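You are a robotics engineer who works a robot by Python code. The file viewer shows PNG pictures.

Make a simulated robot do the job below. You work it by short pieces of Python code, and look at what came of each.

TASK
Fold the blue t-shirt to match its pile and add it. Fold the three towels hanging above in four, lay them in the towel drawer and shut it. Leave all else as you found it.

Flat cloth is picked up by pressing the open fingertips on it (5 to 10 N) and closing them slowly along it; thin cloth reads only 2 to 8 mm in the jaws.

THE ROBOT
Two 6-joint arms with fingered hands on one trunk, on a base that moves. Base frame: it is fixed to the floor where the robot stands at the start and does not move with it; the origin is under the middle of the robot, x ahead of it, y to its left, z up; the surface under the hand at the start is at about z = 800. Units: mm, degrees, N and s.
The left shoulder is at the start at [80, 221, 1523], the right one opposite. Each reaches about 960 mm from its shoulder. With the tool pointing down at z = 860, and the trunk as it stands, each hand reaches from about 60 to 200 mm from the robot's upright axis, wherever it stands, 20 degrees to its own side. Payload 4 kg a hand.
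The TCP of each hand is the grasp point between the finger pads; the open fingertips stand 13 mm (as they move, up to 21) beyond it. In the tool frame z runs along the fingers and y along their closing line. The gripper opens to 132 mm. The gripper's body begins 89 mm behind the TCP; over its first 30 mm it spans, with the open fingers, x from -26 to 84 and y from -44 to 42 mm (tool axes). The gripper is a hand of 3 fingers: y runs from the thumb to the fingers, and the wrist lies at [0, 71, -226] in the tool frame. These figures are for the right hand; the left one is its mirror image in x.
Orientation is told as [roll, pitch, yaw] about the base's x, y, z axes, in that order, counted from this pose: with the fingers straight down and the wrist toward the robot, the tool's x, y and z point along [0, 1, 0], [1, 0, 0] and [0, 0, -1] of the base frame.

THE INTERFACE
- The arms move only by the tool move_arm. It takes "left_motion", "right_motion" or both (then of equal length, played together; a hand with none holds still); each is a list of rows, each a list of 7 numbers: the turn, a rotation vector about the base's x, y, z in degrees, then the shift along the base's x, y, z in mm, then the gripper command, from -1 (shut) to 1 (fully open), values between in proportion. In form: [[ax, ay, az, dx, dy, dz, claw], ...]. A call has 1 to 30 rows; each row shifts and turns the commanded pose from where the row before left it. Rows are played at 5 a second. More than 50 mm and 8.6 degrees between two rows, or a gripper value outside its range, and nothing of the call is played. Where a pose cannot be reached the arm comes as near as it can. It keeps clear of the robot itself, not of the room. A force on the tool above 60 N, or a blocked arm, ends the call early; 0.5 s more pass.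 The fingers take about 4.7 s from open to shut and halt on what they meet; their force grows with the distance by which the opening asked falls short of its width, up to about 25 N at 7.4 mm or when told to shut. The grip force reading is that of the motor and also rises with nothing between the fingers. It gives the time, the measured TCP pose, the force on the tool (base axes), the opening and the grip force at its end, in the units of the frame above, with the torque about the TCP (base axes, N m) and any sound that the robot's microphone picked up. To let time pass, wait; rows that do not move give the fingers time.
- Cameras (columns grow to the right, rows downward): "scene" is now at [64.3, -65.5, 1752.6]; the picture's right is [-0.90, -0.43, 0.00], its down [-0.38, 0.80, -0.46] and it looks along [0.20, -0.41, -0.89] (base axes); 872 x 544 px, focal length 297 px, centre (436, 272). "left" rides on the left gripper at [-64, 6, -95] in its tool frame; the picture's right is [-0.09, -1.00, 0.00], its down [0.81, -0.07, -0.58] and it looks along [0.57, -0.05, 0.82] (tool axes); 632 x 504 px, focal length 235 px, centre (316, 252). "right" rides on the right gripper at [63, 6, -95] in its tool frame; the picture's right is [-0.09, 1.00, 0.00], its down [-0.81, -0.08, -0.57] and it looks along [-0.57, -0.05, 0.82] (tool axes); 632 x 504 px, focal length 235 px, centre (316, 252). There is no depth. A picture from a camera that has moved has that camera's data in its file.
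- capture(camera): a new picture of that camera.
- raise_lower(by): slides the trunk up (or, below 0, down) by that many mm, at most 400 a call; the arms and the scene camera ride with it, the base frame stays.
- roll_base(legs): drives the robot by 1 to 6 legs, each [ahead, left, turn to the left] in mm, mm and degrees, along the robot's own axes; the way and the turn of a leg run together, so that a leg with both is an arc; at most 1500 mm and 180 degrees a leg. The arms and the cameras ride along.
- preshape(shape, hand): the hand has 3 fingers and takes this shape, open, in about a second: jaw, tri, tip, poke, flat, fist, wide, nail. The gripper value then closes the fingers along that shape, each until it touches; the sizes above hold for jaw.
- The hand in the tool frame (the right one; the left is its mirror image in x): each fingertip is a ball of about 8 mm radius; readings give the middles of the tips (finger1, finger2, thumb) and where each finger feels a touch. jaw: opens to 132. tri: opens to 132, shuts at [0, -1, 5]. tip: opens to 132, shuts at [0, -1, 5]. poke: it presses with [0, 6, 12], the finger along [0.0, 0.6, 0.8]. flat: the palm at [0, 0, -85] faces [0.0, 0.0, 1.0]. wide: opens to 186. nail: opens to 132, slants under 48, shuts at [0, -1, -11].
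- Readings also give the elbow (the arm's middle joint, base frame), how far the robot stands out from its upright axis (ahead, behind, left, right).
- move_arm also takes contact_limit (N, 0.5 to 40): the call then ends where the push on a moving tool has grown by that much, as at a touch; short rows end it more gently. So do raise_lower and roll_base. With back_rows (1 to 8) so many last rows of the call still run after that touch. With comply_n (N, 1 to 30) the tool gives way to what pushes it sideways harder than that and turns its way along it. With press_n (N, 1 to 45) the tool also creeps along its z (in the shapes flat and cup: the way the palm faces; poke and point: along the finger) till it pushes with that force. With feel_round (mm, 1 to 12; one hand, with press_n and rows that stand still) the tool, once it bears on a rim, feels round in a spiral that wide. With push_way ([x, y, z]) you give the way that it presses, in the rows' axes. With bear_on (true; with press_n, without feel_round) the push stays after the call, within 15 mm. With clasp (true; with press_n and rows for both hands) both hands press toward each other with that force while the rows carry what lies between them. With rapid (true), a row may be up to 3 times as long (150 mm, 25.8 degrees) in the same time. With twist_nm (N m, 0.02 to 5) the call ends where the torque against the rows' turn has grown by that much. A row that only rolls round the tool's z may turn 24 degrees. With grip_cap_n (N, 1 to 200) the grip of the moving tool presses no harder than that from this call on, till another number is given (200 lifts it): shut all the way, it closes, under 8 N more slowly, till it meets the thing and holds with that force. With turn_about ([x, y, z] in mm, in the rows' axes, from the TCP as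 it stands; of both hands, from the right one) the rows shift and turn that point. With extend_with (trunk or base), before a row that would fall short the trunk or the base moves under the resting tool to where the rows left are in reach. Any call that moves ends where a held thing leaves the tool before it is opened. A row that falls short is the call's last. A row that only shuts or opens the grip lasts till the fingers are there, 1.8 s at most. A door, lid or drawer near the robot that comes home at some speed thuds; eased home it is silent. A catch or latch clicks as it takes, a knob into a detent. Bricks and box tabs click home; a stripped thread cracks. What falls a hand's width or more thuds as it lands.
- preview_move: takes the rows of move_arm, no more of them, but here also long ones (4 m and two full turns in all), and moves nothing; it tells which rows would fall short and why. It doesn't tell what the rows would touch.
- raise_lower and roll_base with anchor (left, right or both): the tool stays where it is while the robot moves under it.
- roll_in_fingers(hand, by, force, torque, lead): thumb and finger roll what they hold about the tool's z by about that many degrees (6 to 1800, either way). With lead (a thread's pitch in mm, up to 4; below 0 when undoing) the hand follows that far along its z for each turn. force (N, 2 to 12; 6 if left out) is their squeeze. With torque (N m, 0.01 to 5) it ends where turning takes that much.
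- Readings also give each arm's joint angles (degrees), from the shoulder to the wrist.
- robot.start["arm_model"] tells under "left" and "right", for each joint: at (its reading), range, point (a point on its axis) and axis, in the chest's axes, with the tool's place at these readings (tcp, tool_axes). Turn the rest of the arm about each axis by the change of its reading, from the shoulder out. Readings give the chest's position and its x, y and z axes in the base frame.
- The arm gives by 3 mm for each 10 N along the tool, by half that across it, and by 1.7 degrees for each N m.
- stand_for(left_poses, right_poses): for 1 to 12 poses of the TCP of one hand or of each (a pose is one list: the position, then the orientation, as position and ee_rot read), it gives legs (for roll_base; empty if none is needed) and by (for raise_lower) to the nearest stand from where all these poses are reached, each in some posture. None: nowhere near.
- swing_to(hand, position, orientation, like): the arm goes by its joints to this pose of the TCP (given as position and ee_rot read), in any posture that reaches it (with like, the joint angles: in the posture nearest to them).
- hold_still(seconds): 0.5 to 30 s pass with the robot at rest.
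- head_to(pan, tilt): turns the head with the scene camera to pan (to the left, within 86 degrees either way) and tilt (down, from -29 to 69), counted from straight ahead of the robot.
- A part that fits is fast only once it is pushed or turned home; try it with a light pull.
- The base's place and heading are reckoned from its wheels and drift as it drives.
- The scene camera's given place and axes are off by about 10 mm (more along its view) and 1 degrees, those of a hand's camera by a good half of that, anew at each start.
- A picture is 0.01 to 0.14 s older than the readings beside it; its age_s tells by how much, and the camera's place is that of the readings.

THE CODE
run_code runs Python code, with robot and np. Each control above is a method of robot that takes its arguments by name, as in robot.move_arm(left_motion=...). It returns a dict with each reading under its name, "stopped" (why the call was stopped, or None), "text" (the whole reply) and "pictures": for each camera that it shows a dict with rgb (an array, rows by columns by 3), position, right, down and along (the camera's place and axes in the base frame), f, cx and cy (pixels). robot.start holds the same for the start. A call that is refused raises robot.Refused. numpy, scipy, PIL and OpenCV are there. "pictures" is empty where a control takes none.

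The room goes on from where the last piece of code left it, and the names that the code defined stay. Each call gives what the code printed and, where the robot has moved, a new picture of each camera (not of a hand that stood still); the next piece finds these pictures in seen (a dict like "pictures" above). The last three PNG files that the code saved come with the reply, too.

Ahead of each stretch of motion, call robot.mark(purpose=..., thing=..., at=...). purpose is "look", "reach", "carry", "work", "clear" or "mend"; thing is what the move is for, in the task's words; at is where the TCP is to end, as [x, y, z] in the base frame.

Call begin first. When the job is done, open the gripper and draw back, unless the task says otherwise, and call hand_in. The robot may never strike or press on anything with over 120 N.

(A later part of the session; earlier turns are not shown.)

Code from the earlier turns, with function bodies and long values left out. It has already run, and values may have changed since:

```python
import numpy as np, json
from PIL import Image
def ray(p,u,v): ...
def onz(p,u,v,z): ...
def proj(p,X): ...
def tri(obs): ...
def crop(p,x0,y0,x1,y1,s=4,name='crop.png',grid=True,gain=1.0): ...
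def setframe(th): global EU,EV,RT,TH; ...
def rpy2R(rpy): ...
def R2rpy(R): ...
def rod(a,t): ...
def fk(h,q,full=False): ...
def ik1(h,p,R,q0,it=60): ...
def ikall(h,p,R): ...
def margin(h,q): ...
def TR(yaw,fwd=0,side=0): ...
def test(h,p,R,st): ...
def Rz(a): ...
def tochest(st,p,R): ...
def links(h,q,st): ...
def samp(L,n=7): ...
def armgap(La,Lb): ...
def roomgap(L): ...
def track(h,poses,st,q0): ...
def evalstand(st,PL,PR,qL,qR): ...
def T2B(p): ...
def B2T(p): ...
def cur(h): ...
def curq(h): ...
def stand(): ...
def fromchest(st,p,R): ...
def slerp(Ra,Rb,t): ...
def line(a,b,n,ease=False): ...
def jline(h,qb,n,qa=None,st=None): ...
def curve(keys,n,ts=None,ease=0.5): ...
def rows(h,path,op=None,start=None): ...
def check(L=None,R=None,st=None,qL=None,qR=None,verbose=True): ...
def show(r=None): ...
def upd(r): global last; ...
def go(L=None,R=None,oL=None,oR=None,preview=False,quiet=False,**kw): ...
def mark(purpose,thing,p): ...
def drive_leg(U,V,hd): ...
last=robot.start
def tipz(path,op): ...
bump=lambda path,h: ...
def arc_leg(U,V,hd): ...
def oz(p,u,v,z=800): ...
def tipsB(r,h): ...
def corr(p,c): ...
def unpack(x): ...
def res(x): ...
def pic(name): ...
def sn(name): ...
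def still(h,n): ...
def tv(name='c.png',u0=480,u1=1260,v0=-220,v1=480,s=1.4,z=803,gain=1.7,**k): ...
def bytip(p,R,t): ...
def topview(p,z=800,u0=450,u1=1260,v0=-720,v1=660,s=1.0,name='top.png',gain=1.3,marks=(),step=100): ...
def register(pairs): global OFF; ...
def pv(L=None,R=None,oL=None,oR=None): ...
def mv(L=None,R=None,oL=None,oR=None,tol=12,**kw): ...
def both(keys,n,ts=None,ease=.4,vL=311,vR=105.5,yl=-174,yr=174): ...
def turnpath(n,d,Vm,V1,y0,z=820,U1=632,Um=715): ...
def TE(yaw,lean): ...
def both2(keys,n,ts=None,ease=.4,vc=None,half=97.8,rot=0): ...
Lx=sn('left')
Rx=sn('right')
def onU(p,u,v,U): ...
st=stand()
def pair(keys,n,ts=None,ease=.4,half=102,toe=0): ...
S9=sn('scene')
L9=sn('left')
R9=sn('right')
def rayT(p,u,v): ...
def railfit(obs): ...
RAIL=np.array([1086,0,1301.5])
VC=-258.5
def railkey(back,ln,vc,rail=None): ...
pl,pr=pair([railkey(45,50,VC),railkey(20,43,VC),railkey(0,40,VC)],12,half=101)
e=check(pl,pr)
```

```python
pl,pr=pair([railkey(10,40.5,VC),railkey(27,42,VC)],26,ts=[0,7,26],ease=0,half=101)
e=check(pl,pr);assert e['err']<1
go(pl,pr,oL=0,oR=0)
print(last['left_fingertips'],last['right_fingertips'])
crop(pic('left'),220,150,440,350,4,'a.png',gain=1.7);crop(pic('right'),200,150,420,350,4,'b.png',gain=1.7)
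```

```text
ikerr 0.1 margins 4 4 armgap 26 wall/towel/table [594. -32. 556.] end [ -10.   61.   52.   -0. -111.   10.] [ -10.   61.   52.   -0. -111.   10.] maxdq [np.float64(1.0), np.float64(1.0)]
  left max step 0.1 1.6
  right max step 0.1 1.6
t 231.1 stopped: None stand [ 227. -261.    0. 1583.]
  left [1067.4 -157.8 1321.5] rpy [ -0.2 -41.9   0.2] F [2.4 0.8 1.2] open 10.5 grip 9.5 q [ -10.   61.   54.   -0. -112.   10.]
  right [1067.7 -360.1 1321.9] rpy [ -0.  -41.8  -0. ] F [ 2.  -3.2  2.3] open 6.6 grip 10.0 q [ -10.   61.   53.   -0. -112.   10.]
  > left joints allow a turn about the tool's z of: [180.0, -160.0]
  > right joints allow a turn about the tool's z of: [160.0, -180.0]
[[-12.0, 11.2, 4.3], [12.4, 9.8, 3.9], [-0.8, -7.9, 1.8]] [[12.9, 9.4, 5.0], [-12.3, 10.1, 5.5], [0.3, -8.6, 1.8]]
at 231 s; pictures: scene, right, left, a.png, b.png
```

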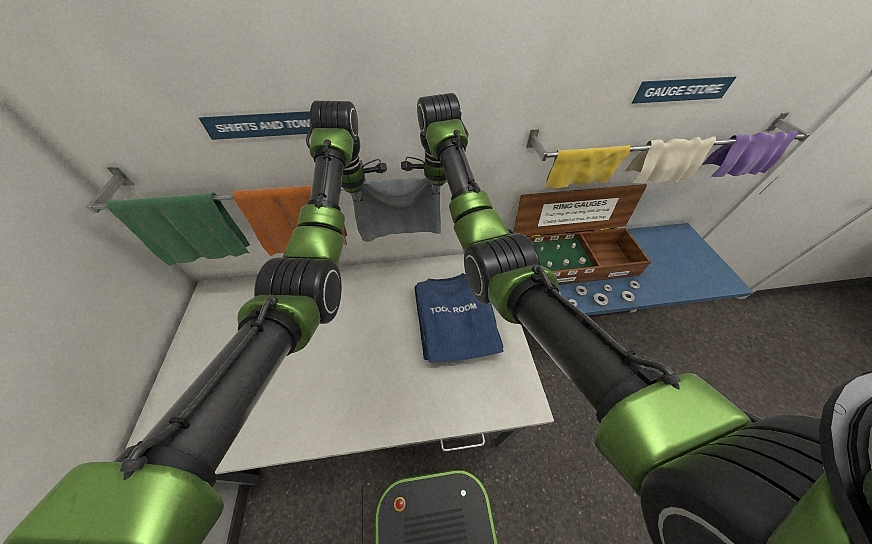

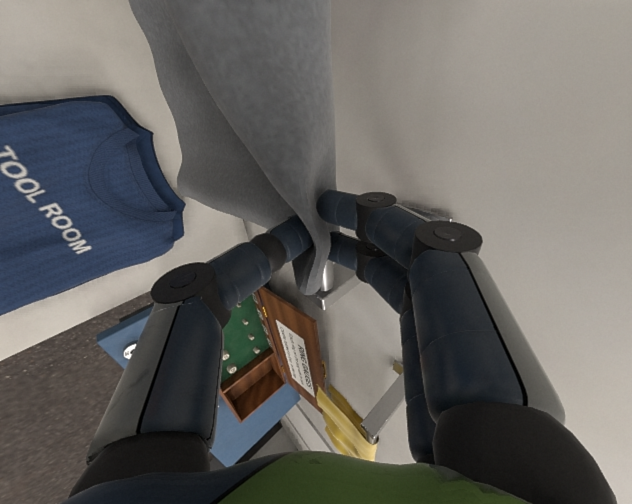

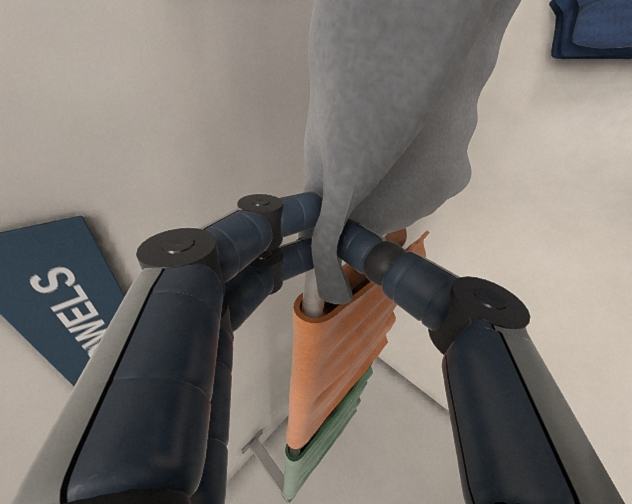

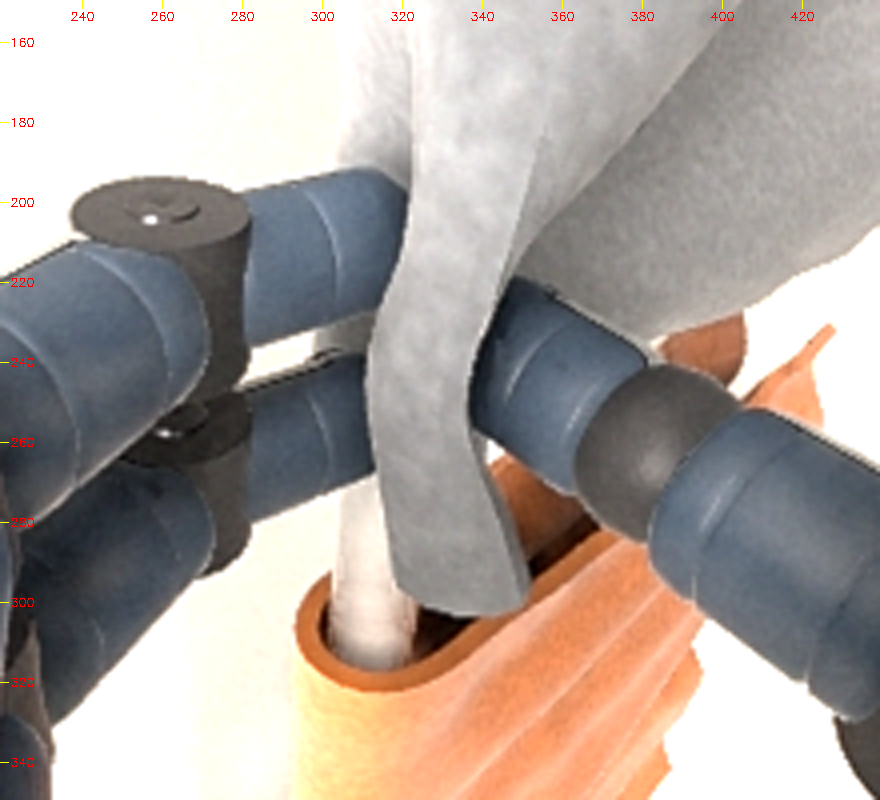

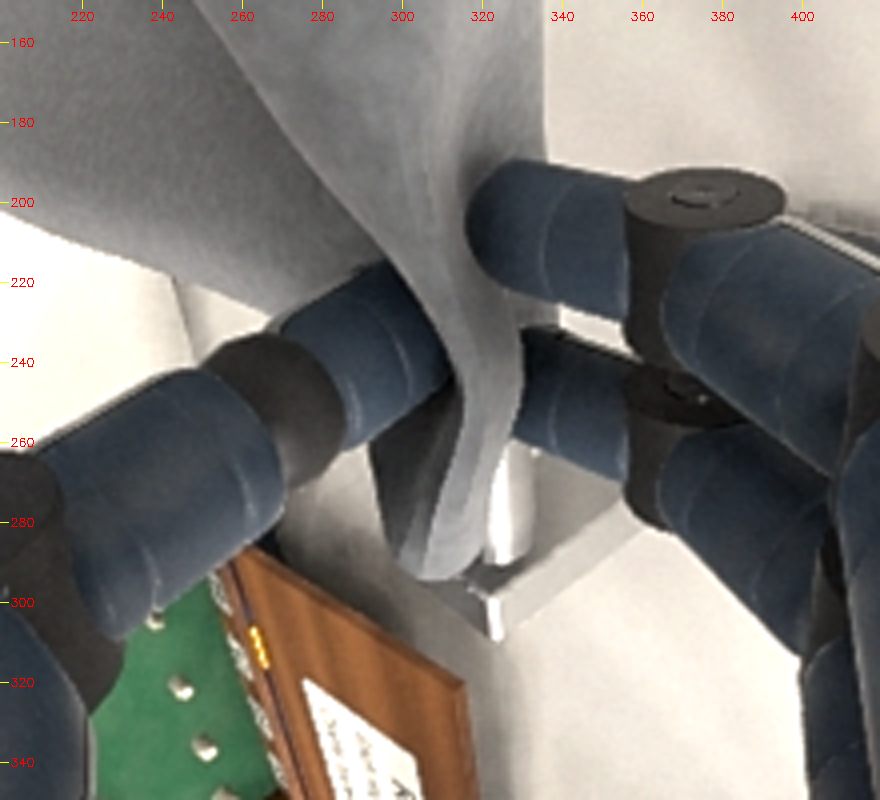

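```python
pl,pr=pair([(1030,VC,1342,52),(940,VC,1350,70),(830,VC,1325,74),(790,VC,1260,66),(785,VC,1190,56)],30,ts=[0,5,12,20,25,30],ease=.2,half=101.5)
e=check(pl,pr);assert e['err']<1
mark('carry','grey towel',(652,252,830))
mv(pl,pr,oL=0,oR=0,grip_cap_n=20)
Image.fromarray(pic('scene')['rgb']).save('a.png')
```

```text
ikerr 0.2 margins 0 0 armgap 27 wall/towel/table [594. -23. 371.] end [ -20.    2.  123.   -6. -110.   17.] [ -20.    2.  123.   -6. -110.   17.] maxdq [np.float64(5.0), np.float64(5.0)]
  left max step 2.8 17.7
  right max step 2.8 17.7
t 238.6 stopped: None stand [ 223. -261.    0. 1583.]
  left [ 784.7 -156.4 1190.7] rpy [ -0.  -55.9   0.1] F [1.9 0.7 2. ] open 9.0 grip 20.5 q [ -19.    2.  123.   -6. -110.   17.]
  right [ 784.4 -359.7 1189.9] rpy [  0.2 -56.    0.1] F [ 1.2 -3.4  3.3] open 5.1 grip 20.5 q [ -20.    2.  123.   -6. -110.   17.]
  > left joints allow a turn about the tool's z of: [190.0, -140.0]
  > right joints allow a turn about the tool's z of: [140.0, -190.0]
at 239 s; pictures: scene, right, left, a.png
```

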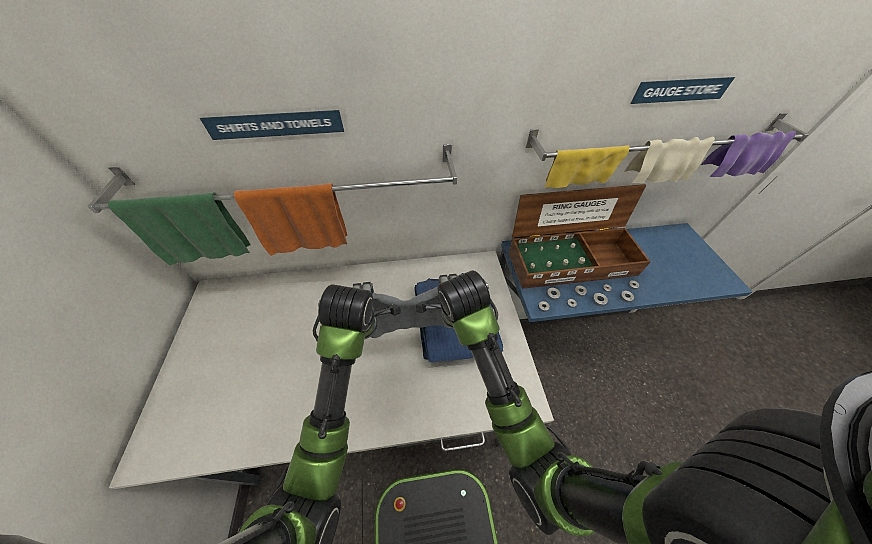

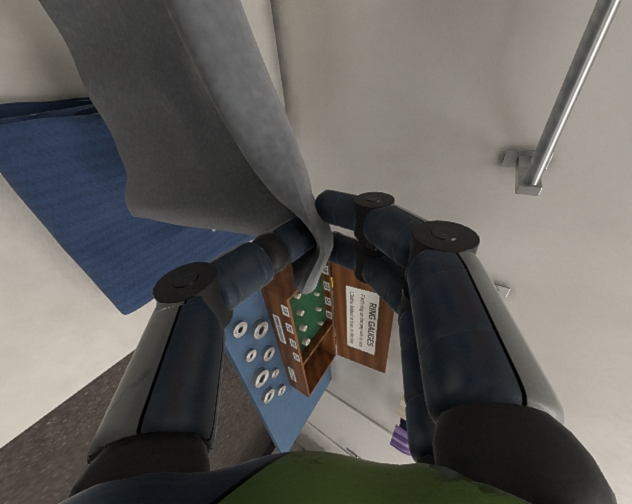

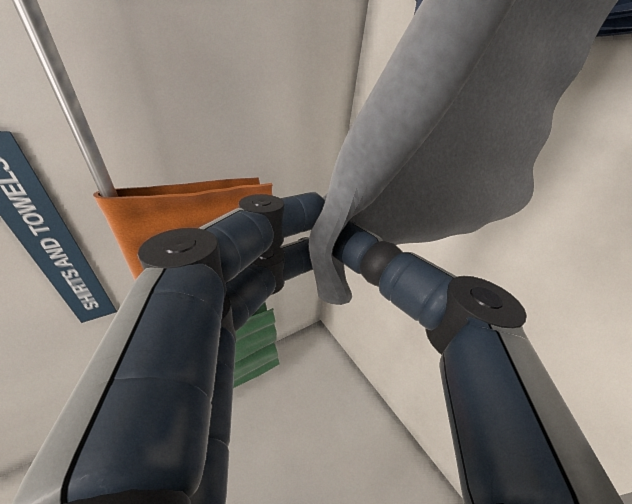

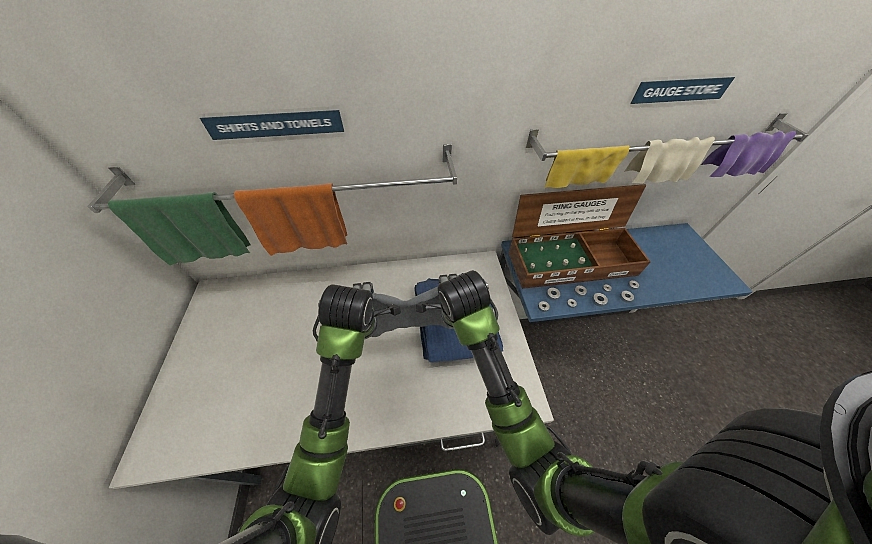

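```python
d45=np.array([.7071,.7071]);n45=np.array([-.7071,.7071])
def pp(u,v,z,ln,ro,half=101.5,toe=0):
    off=Rz(ro)@np.array([0,half,0]);c=np.array([u,v,z],float);return (c+off,TE(ro-toe,ln)),(c-off,TE(ro+toe,ln))
for st in [(222,50,0,1490),(222,50,0,1460),(222,50,0,1520)]:
  for C in [(712,190),(712,120),(730,150)]:
    C=np.array(C,float);res_=[]
    seqs={'lay':[pp(780,50,1100,56,0),pp(*(C+115*d45),1060,50,45),pp(*C,940,50,45),pp(*(C-112*d45),826,55,45)],
          'pinch':[pp(*C,860,10,-45,95,3),pp(*C,820,0,-45,95,3)],
          'stack':[pp(*C,960,25,-45,95,3),pp(750,-110,960,40,0,95,3),pp(650,-110,830,55,0,95,3)]}
    for k,s in seqs.items():
        e=evalstand(st,[a for a,b in s],[b for a,b in s],[-20,10,90,0,-90,0],[-20,10,90,0,-90,0])
        res_.append('%s err%.0f m%.0f/%.0f gap%.0f j4min%.0f'%(k,e['err'],e['mL'],e['mR'],e['gap'],min(e['a'][:,2].min(),e['b'][:,2].min())))
    print(st,C,res_)
```

```text
(222, 50, 0, 1490) [712. 190.] ['lay err0 m1/5 gap27 j4min80', 'pinch err0 m7/19 gap14 j4min44', 'stack err5 m0/8 gap20 j4min83']
(222, 50, 0, 1490) [712. 120.] ['lay err4 m0/5 gap25 j4min88', 'pinch err0 m5/14 gap14 j4min37', 'stack err13 m0/4 gap20 j4min83']
(222, 50, 0, 1490) [730. 150.] ['lay err0 m0/5 gap27 j4min81', 'pinch err0 m7/16 gap14 j4min30', 'stack err5 m0/6 gap20 j4min83']
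(222, 50, 0, 1460) [712. 190.] ['lay err26 m0/0 gap20 j4min83', 'pinch err0 m2/15 gap14 j4min54', 'stack err30 m0/3 gap20 j4min89']
(222, 50, 0, 1460) [712. 120.] ['lay err33 m0/0 gap17 j4min91', 'pinch err2 m0/10 gap14 j4min48', 'stack err39 m0/0 gap20 j4min89']
(222, 50, 0, 1460) [730. 150.] ['lay err27 m0/0 gap19 j4min84', 'pinch err0 m2/12 gap14 j4min44', 'stack err30 m0/1 gap20 j4min89']
(222, 50, 0, 1520) [712. 190.] ['lay err0 m6/10 gap27 j4min76', 'pinch err0 m12/24 gap14 j4min29', 'stack err0 m4/12 gap18 j4min76']
(222, 50, 0, 1520) [712. 120.] ['lay err0 m4/10 gap27 j4min82', 'pinch err1 m10/18 gap13 j4min12', 'stack err0 m2/9 gap18 j4min76']
(222, 50, 0, 1520) [730. 150.] ['lay err0 m5/10 gap27 j4min77', 'pinch err10 m0/21 gap11 j4min2', 'stack err0 m4/10 gap18 j4min76']
at 239 s; pictures: none, as the robot has not moved
```

```python
upd(robot.roll_base(legs=[arc_leg(222,46,0)]))
upd(robot.raise_lower(by=1510-stand()[3]));show()
C=np.array([712.,190.])
def laykey(s,z,ln): return (*(C+s*d45),z,ln,45)
def lay_half():
    c=(cur('left')[0]+cur('right')[0])/2
    mid=(c[:2]+C+120*d45)/2
    a,b=pair([(*mid,(c[2]+1075)/2+5,60,22),laykey(120,1075,58),laykey(120,1050,57)],16,ts=[0,6,13,16],ease=.3,half=101.5)
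    e=check(a,b);assert e['err']<1;mv(a,b,quiet=True)
    a,b=pair([laykey(98,1029,57),laykey(0,936,55),laykey(-80,859,55),laykey(-112,829,55)],22,ts=[0,3,11,18,22],ease=.25,half=101.5)
    e=check(a,b);assert e['err']<1;mv(a,b)
lay_half()
tv(u0=480,u1=950,v0=-50,v1=430,s=1.8,z=806,gain=1.3)
```

```text
t 244.5 stopped: None stand [ 226.   51.    0. 1510.]
  left [ 787.7  155.8 1117.8] rpy [ -0.  -55.9   0.1] F [1.7 0.9 1.4] open 9.0 grip 20.0 q [ -19.    3.  123.   -6. -110.   17.]
  right [ 787.2  -47.2 1117.1] rpy [  0.2 -56.    0.1] F [ 1.4 -3.7  3.4] open 5.1 grip 19.9 q [ -20.    2.  123.   -6. -110.   17.]
ikerr 0.1 margins 6 7 armgap 25 wall/towel/table [239. 169. 276.] end [  -6.   -8.  121.  -13. -102.   47.] [-30.  24.  80.   4. -88. -15.] maxdq [np.float64(3.0), np.float64(5.0)]
  left max step 4.1 20.5
  right max step 4.1 30.2
ikerr 0.2 margins 14 28 armgap 27 wall/towel/table [224. 174.  59.] end [-51. -17.  92. -15. -77. 100.] [-19.  -7.  83.   7. -63. -28.] maxdq [np.float64(3.0), np.float64(2.0)]
  left max step 0.3 20.5
  right max step 0.3 20.4
t 255.0 stopped: None stand [ 224.   51.    0. 1510.]
  left [561.1 182.6 829.8] rpy [ -0.5 -54.9  45.3] F [ 2.4 -1.6  0.1] open 8.7 grip 19.7 q [-51. -17.  93. -15. -77.  99.]
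  right [704.4  38.1 829.3] rpy [ -0.1 -55.2  45. ] F [ 2.2 -1.5  1.5] open 5.4 grip 19.9 q [-19.  -7.  84.   7. -63. -28.]
  > left joints allow a turn about the tool's z of: [70.0, -50.0]
  > right joints allow a turn about the tool's z of: [200.0, -130.0]
at 255 s; pictures: scene, right, left, c.png
```

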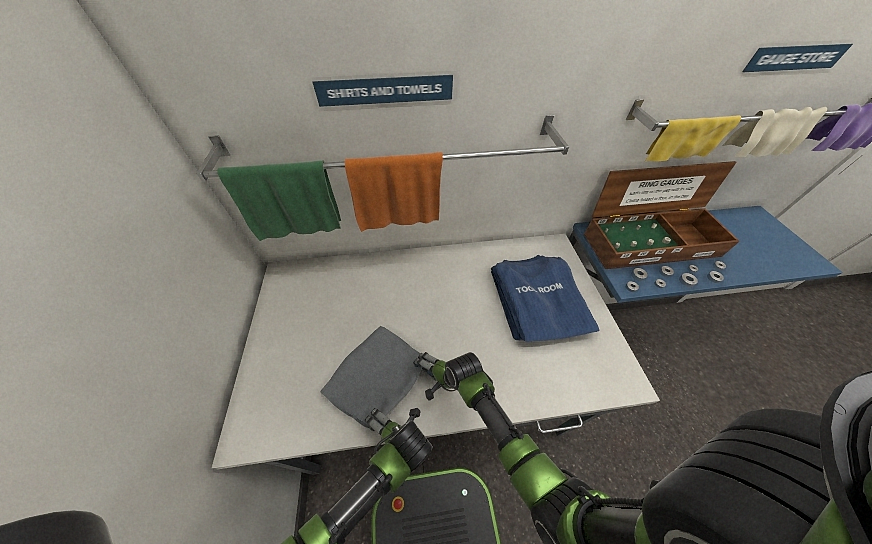

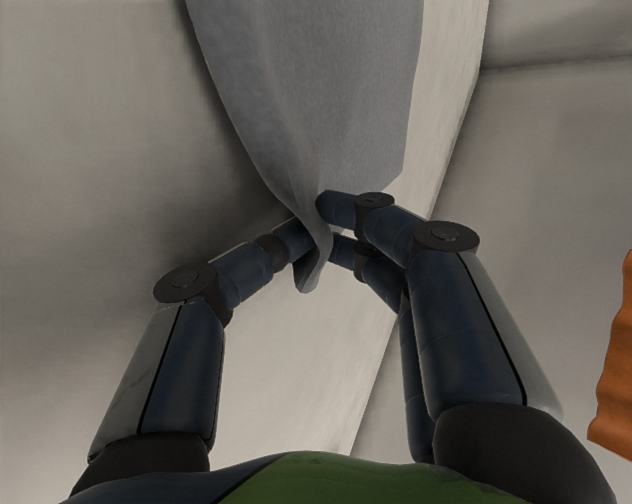

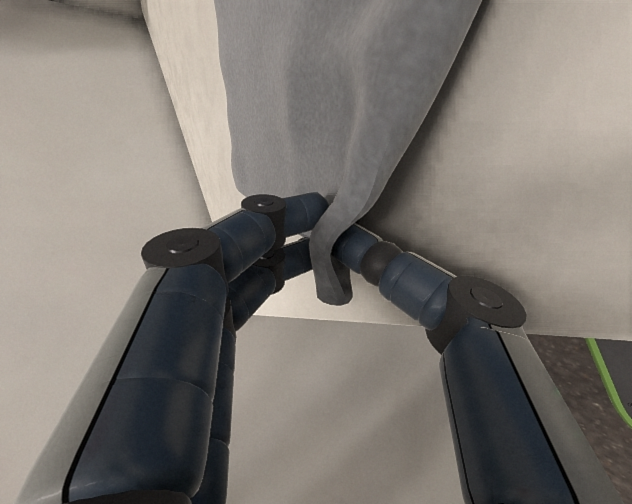

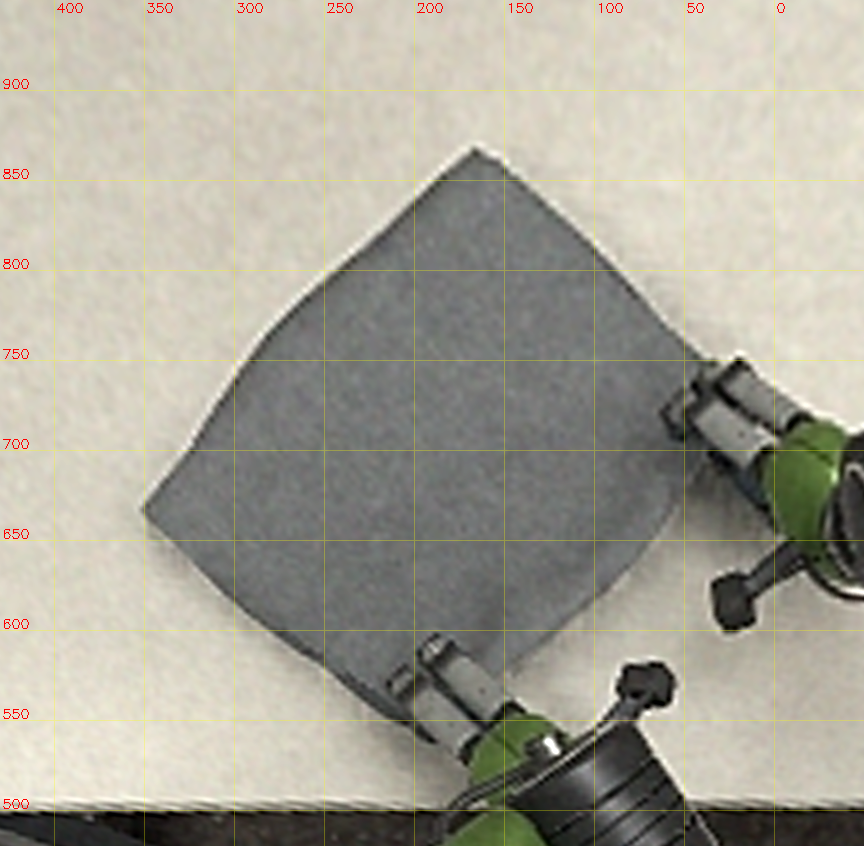

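```python
def release_half():
    a,b=pair([laykey(-113,833,55),laykey(-116,837,55),laykey(-150,842,55),laykey(-165,875,52)],11,ts=[0,2,4,8,11],ease=0,half=101.5)
    o=[14,21,27,32]+[34]*7
    mark('clear','towel',a[-1][0]);mv(a,b,oL=o,oR=o,quiet=True,grip_cap_n=200)
release_half()
S=pic('scene');topview(S,z=806,u0=480,u1=950,v0=-50,v1=430,s=1.8,name='a.png',gain=1.3,step=50)
crop(pic('left'),100,0,520,400,2,'b.png',gain=1.5)
crop(pic('right'),120,0,540,400,2,'c.png',gain=1.7)
```

```text
at 258 s; pictures: scene, right, left, a.png, b.png, c.png
```

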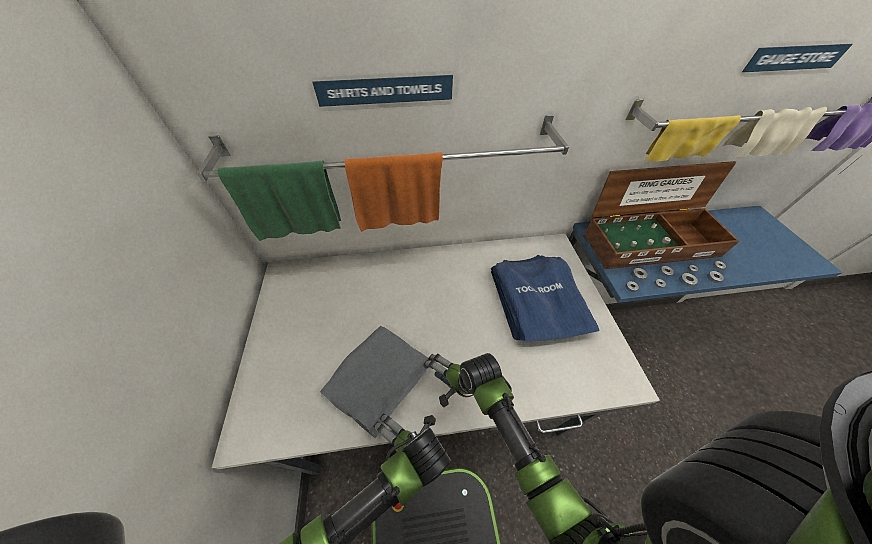

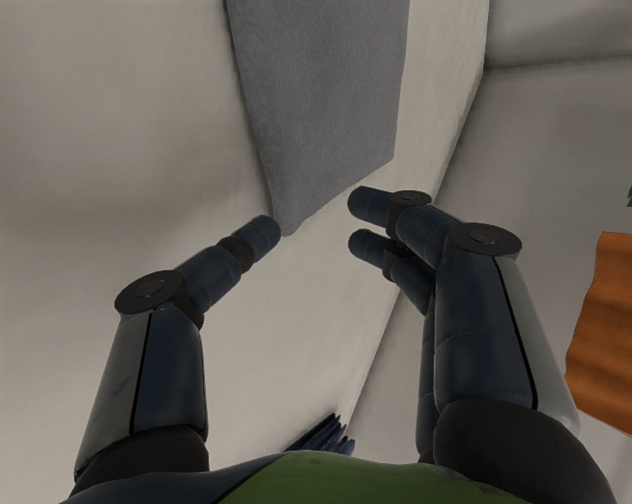

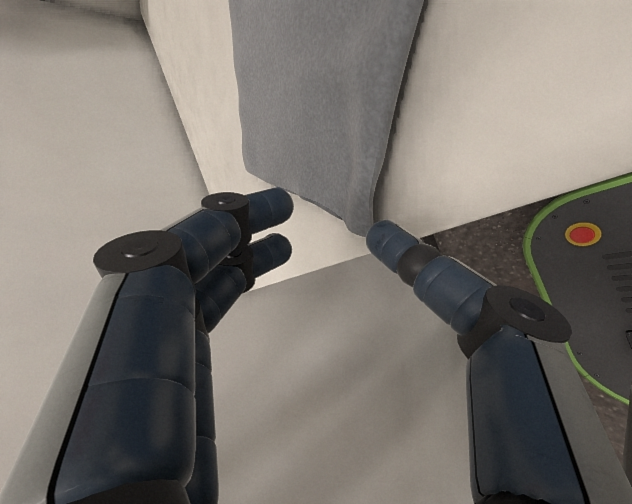

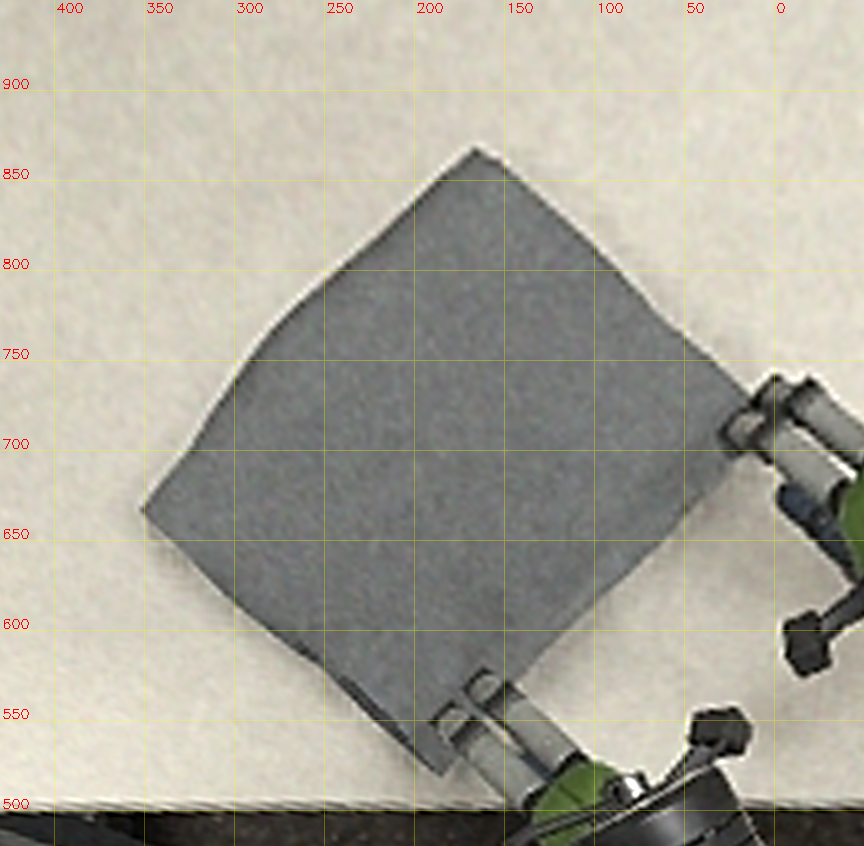

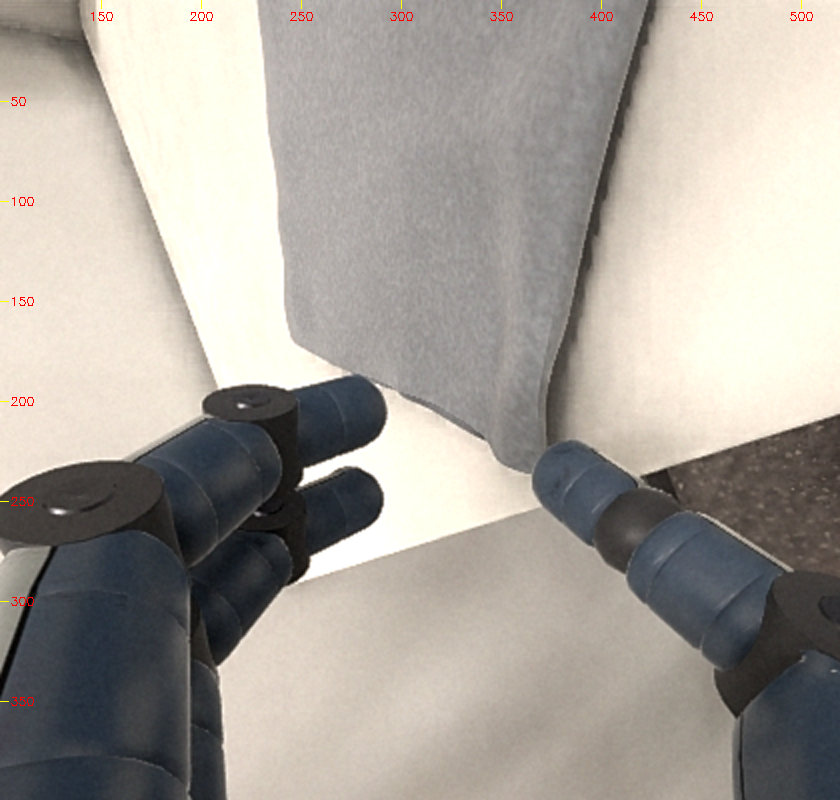

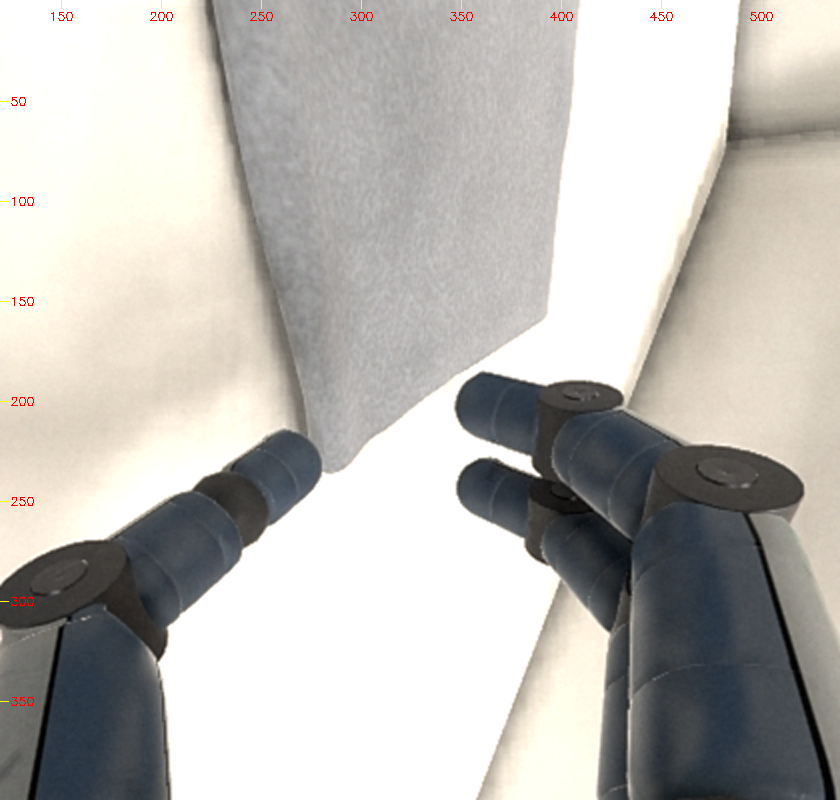

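```python
def TV(yaw,lean,splay): return Rz(yaw)@TR(0,lean)@rod(np.array([0,1.,0]),np.radians(splay))
print(TV(0,0,3)[:,2])
def pair2(keys,n,ts=None,ease=.4,half=92,splay=3):
    kl=[cur('left')];kr=[cur('right')]
    for k in keys:
        u,v,z,ln,ro=k[:5];hf=k[5] if len(k)>5 else half
        off=Rz(ro)@np.array([0,hf,0]);c=np.array([u,v,z],float)
        kl.append((c+off,TV(ro,ln,-splay)));kr.append((c-off,TV(ro,ln,splay)))
    return curve(kl,n,ts=ts,ease=ease),curve(kr,n,ts=ts,ease=ease)
def to_midline(c,ang,half=92):
    ro=ang-90
    a,b=pair2([(625,105,900,44,20,110),(660,148,895,28,-15,108),(c[0]-3,c[1],862,12,ro+3,half+4),(c[0],c[1],840,3,ro,half),(c[0],c[1],826,0,ro,half)],26,ts=[0,5,12,19,23,26],ease=.25)
    e=check(a,b);assert e['err']<1
    print(tipz(a[:20],62),tipz(b[:20],62))
    mark('reach','towel',a[-1][0])
    o=list(np.linspace(36,62,14))+[62]*12
    mv(a,b,oL=o,oR=o,quiet=True)
    mv(still('left',6),still('right',6),press_n=7,push_way=[0,0,-1])
to_midline((692,176),47.6)
```

```text
[ 0.   0.1 -1. ]
ikerr 0.2 margins 4 14 armgap 19 wall/towel/table [195. 208. 109.] end [  -8.   27.   44.  -20. -106.  -36.] [-30.  10.  70.  39. -91.  69.] maxdq [np.float64(13.0), np.float64(8.0)]
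  left max step 6.1 18.8
  right max step 6.1 12.8
834.51559506658 834.5161141187533
t 265.6 stopped: None stand [ 225.   51.    0. 1510.]
  left [754.3 244.7 819.9] rpy [ -3.   -0.2 -42.3] F [-0.8  0.6  4.3] open 61.5 grip 0.0 q [  -8.   27.   44.  -20. -106.  -36.]
  right [630.8 108.8 820.1] rpy [  3.1   0.3 -42. ] F [-0.3 -1.2  4.1] open 61.5 grip 0.0 q [-31.  10.  69.  39. -90.  68.]
  > left_mean force: [-0.41, 0.53, 2.15]
  > right_mean force: [-0.05, -0.41, 2.38]
  > left joints allow a turn about the tool's z of: [130.0, -210.0]
  > right joints allow a turn about the tool's z of: [90.0, -90.0]
at 266 s; pictures: scene, right, left
```

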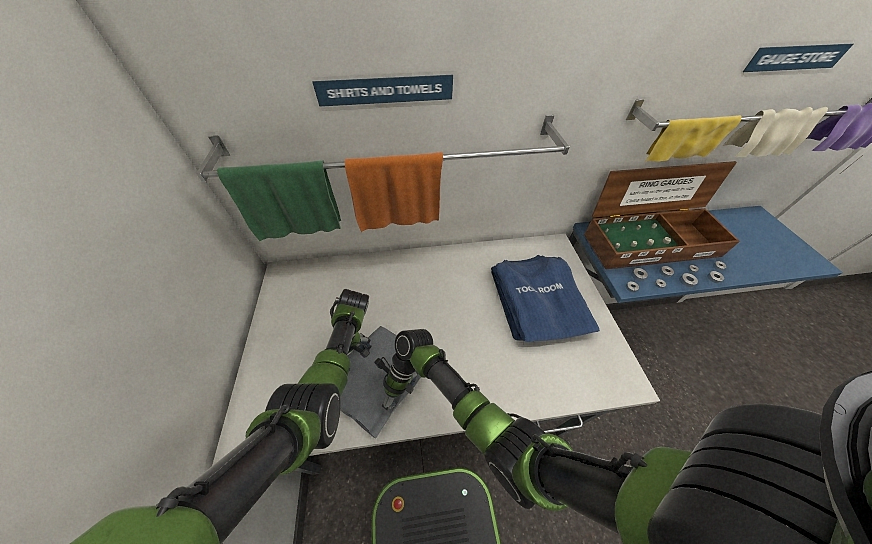

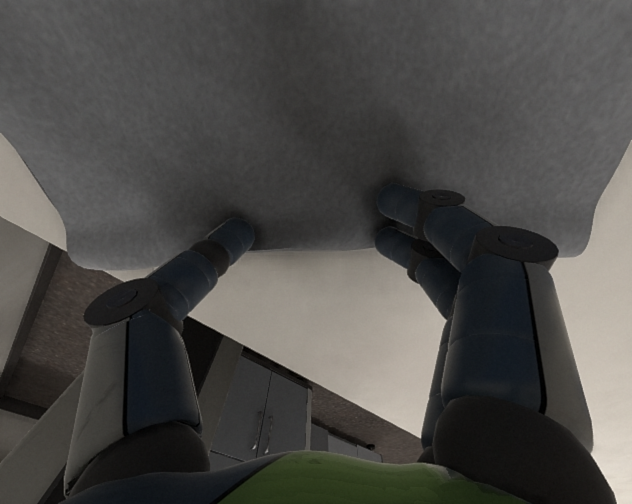

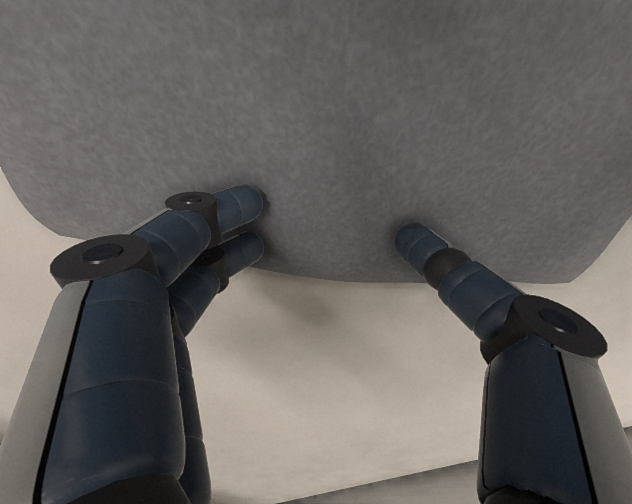

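```python
mark('work','grey towel',(692,176,970))
go(still('left',4),still('right',4),oL=0,oR=0,press_n=7,push_way=[0,0,-1])
print(last['left_fingertips'],last['right_fingertips'])
```

```text
t 269.7 stopped: None stand [ 225.   51.    0. 1510.]
  left [755.3 243.8 819.1] rpy [ -3.   -0.3 -42.3] F [-0.5 -0.8  6.8] open 6.6 grip 24.7 q [  -8.   27.   44.  -20. -105.  -35.]
  right [632.2 109.4 819.6] rpy [  3.3   0.2 -42.1] F [ 2.  -0.2  6.7] open 11.4 grip 25.2 q [-30.  10.  69.  39. -90.  68.]
  > left_mean force: [-0.76, -0.97, 5.66]
  > right_mean force: [1.54, -0.23, 5.51]
  > left joints allow a turn about the tool's z of: [130.0, -210.0]
  > right joints allow a turn about the tool's z of: [90.0, -100.0]
[[-11.9, 8.2, 4.8], [12.0, 6.9, 5.3], [0.5, -14.1, 3.6]] [[12.2, 6.5, 3.9], [-12.1, 11.7, 3.5], [0.3, -15.5, 2.5]]
at 270 s; pictures: scene, right, left
```

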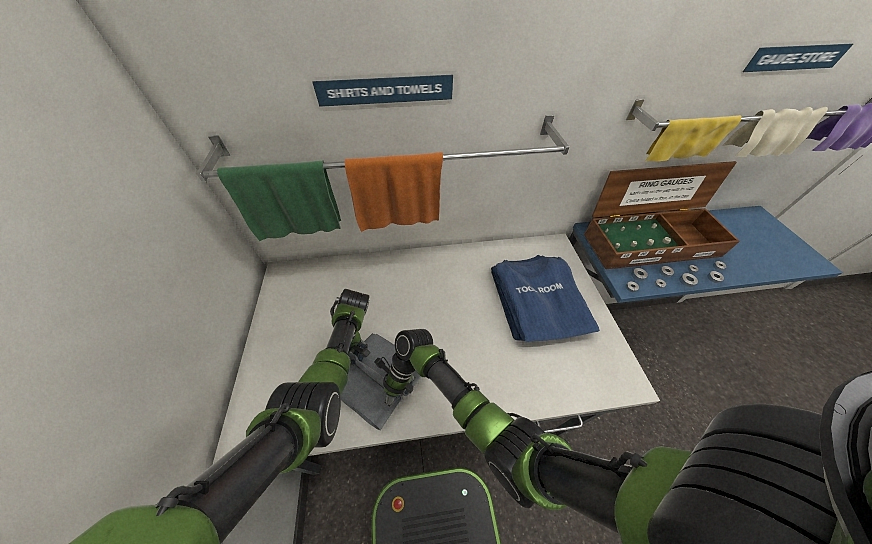

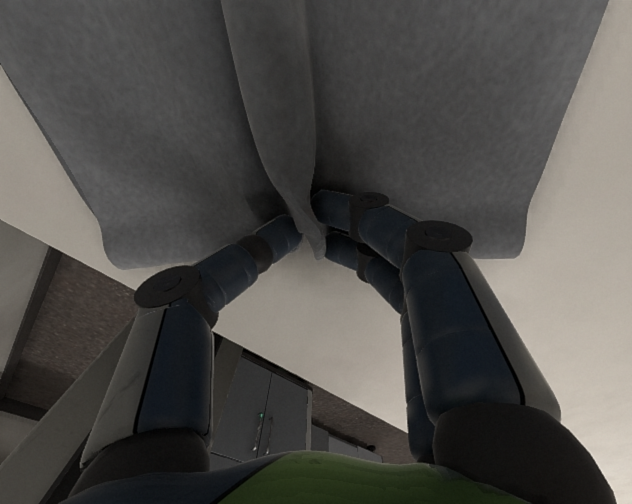

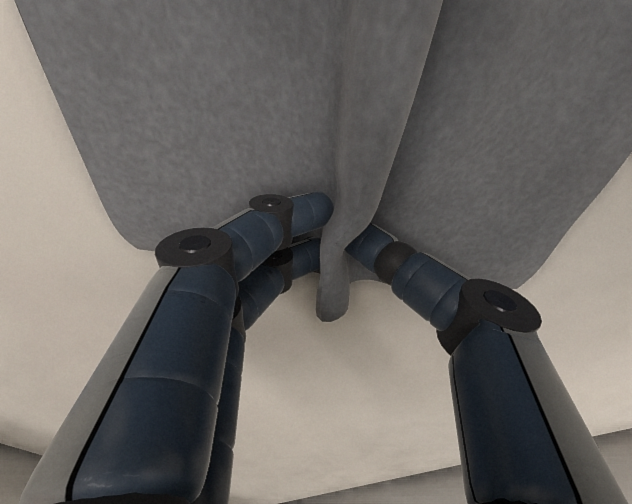

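```python
def lift_mid(ro):
    c=(cur('left')[0]+cur('right')[0])/2;hf=np.linalg.norm(cur('left')[0]-cur('right')[0])/2
    a,b=pair2([(c[0],c[1],850,5,ro),(c[0],c[1],920,20,ro),(c[0],c[1],962,32,ro)],16,ts=[0,4,11,16],ease=.3,half=hf+1)
    e=check(a,b);assert e['err']<1;mv(a,b);return hf+1
HF=lift_mid(-42.3)
crop(pic('scene'),300,290,460,450,5,'a.png',gain=1.4)
```

```text
ikerr 0.2 margins 1 13 armgap 18 wall/towel/table [272. 210. 107.] end [   3.    6.   98.   -4. -112.  -48.] [ -48.    5.   99.    8. -102.   90.] maxdq [np.float64(5.0), np.float64(3.0)]
  left max step 2.6 12.1
  right max step 2.6 12.1
t 273.4 stopped: None stand [ 225.   52.    0. 1510.]
  left [754.1 245.4 960.2] rpy [ -3.  -31.8 -42.4] F [-2.4 -0.5  1. ] open 6.0 grip 24.6 q [   3.    6.   99.   -5. -112.  -48.]
  right [630.6 108.4 959.4] rpy [  3.  -31.9 -42.4] F [ 3.1 -0.8  2. ] open 10.5 grip 24.7 q [ -48.    5.   99.    8. -102.   91.]
  > left joints allow a turn about the tool's z of: [120.0, -10.0]
  > right joints allow a turn about the tool's z of: [80.0, -20.0]
at 274 s; pictures: scene, right, left, a.png
```

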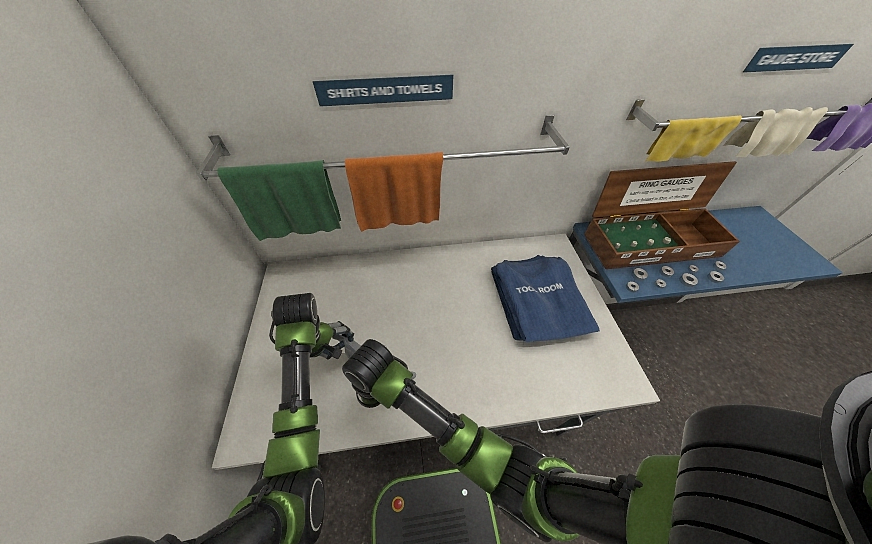

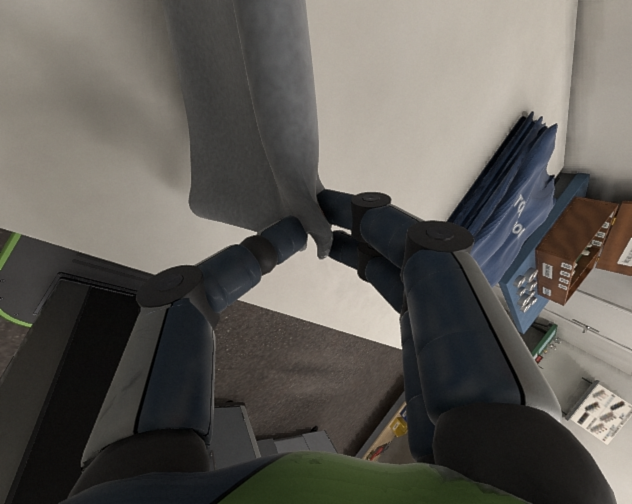

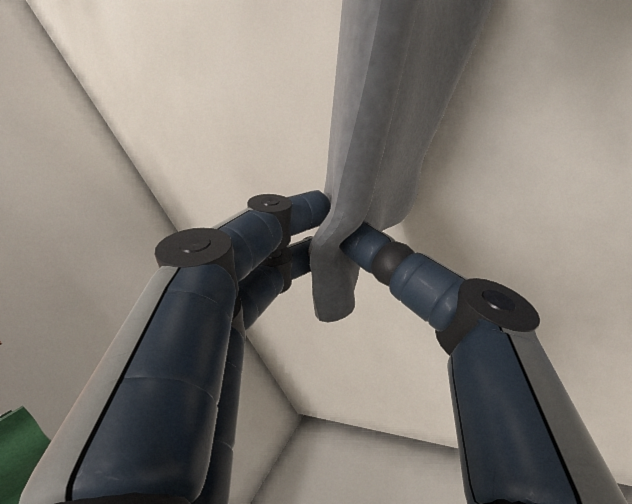

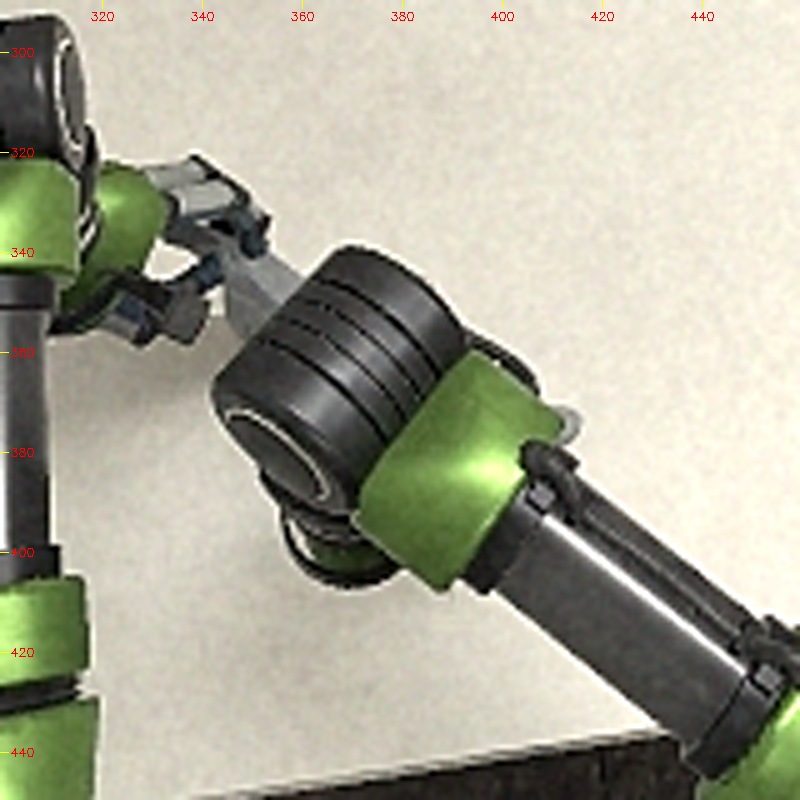

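```python
SV=-138
def lay_quarter(h,hf,SV=SV,U1=636):
    c=(cur('left')[0]+cur('right')[0])/2
    a,b=pair2([((c[0]+U1+100)/2,(c[1]+SV)/2,962+h*.7,45,-20),(U1+104,SV,948+h,50,0),(U1+104,SV,926+h,50,0)],18,ts=[0,7,15,18],ease=.3,half=hf)
    e=check(a,b);assert e['err']<1;mark('carry','towel',a[-1][0]);mv(a,b,quiet=True)
    a,b=pair2([(U1+84,SV,906+h,51,0),(U1+30,SV,856+h,54,0),(U1,SV,831+h,55,0)],13,ts=[0,3,9,13],ease=.25,half=hf)
    e=check(a,b);assert e['err']<1;mv(a,b)
def release_quarter(h,hf,SV=SV,U1=636):
    a,b=pair2([(U1-1,SV,834+h,55,0),(U1-3,SV,839+h,55,0),(U1-38,SV,843+h,55,0),(U1-52,SV,878+h,54,0)],11,ts=[0,2,4,8,11],ease=0,half=hf)
    o=[20,26,32,37]+[38]*7
    mark('clear','towel',a[-1][0]);mv(a,b,oL=o,oR=o,quiet=True)
lay_quarter(0,HF);release_quarter(0,HF)
S=pic('scene');topview(S,z=815,u0=520,u1=860,v0=-330,v1=60,s=2.4,name='a.png',gain=1.3,step=50)
```

```text
ikerr 0.1 margins 4 12 armgap 18 wall/towel/table [281. 302. 164.] end [-45.   9.  84.  -5. -84.  43.] [ 14. -10. 104.   5. -86. -16.] maxdq [np.float64(8.0), np.float64(10.0)]
  left max step 4.1 29.0
  right max step 4.1 33.0
ikerr 0.2 margins 32 31 armgap 19 wall/towel/table [284. 332.  61.] end [-58.  -0.  77. -12. -67.  60.] [ 21. -24.  97.   9. -61. -26.] maxdq [np.float64(2.0), np.float64(3.0)]
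  left max step 0.6 14.6
  right max step 0.6 14.7
Traceback (most recent call last):
  File "code80", line 13, in <module>
    lay_quarter(0,HF);release_quarter(0,HF)
    ~~~~~~~~~~~^^^^^^
  File "code80", line 8, in lay_quarter
    e=check(a,b);assert e['err']<1;mv(a,b)
                                   ~~^^^^^
  File "code30", line 10, in mv
    if not ok: raise RuntimeError(t)
               ^^^^^^^^^^^^^^^^^^^^^
RuntimeError: right hand would fall short: row 12, 13 (row 12: the arm would meet the robot's body; short by 3.0 mm and 0.0 degrees; the last pose is in reach with the trunk moved by 50.0 mm; with extend_with the robot looks for a place from which the rows are in reach)
at 280 s; pictures: scene, right, left
```

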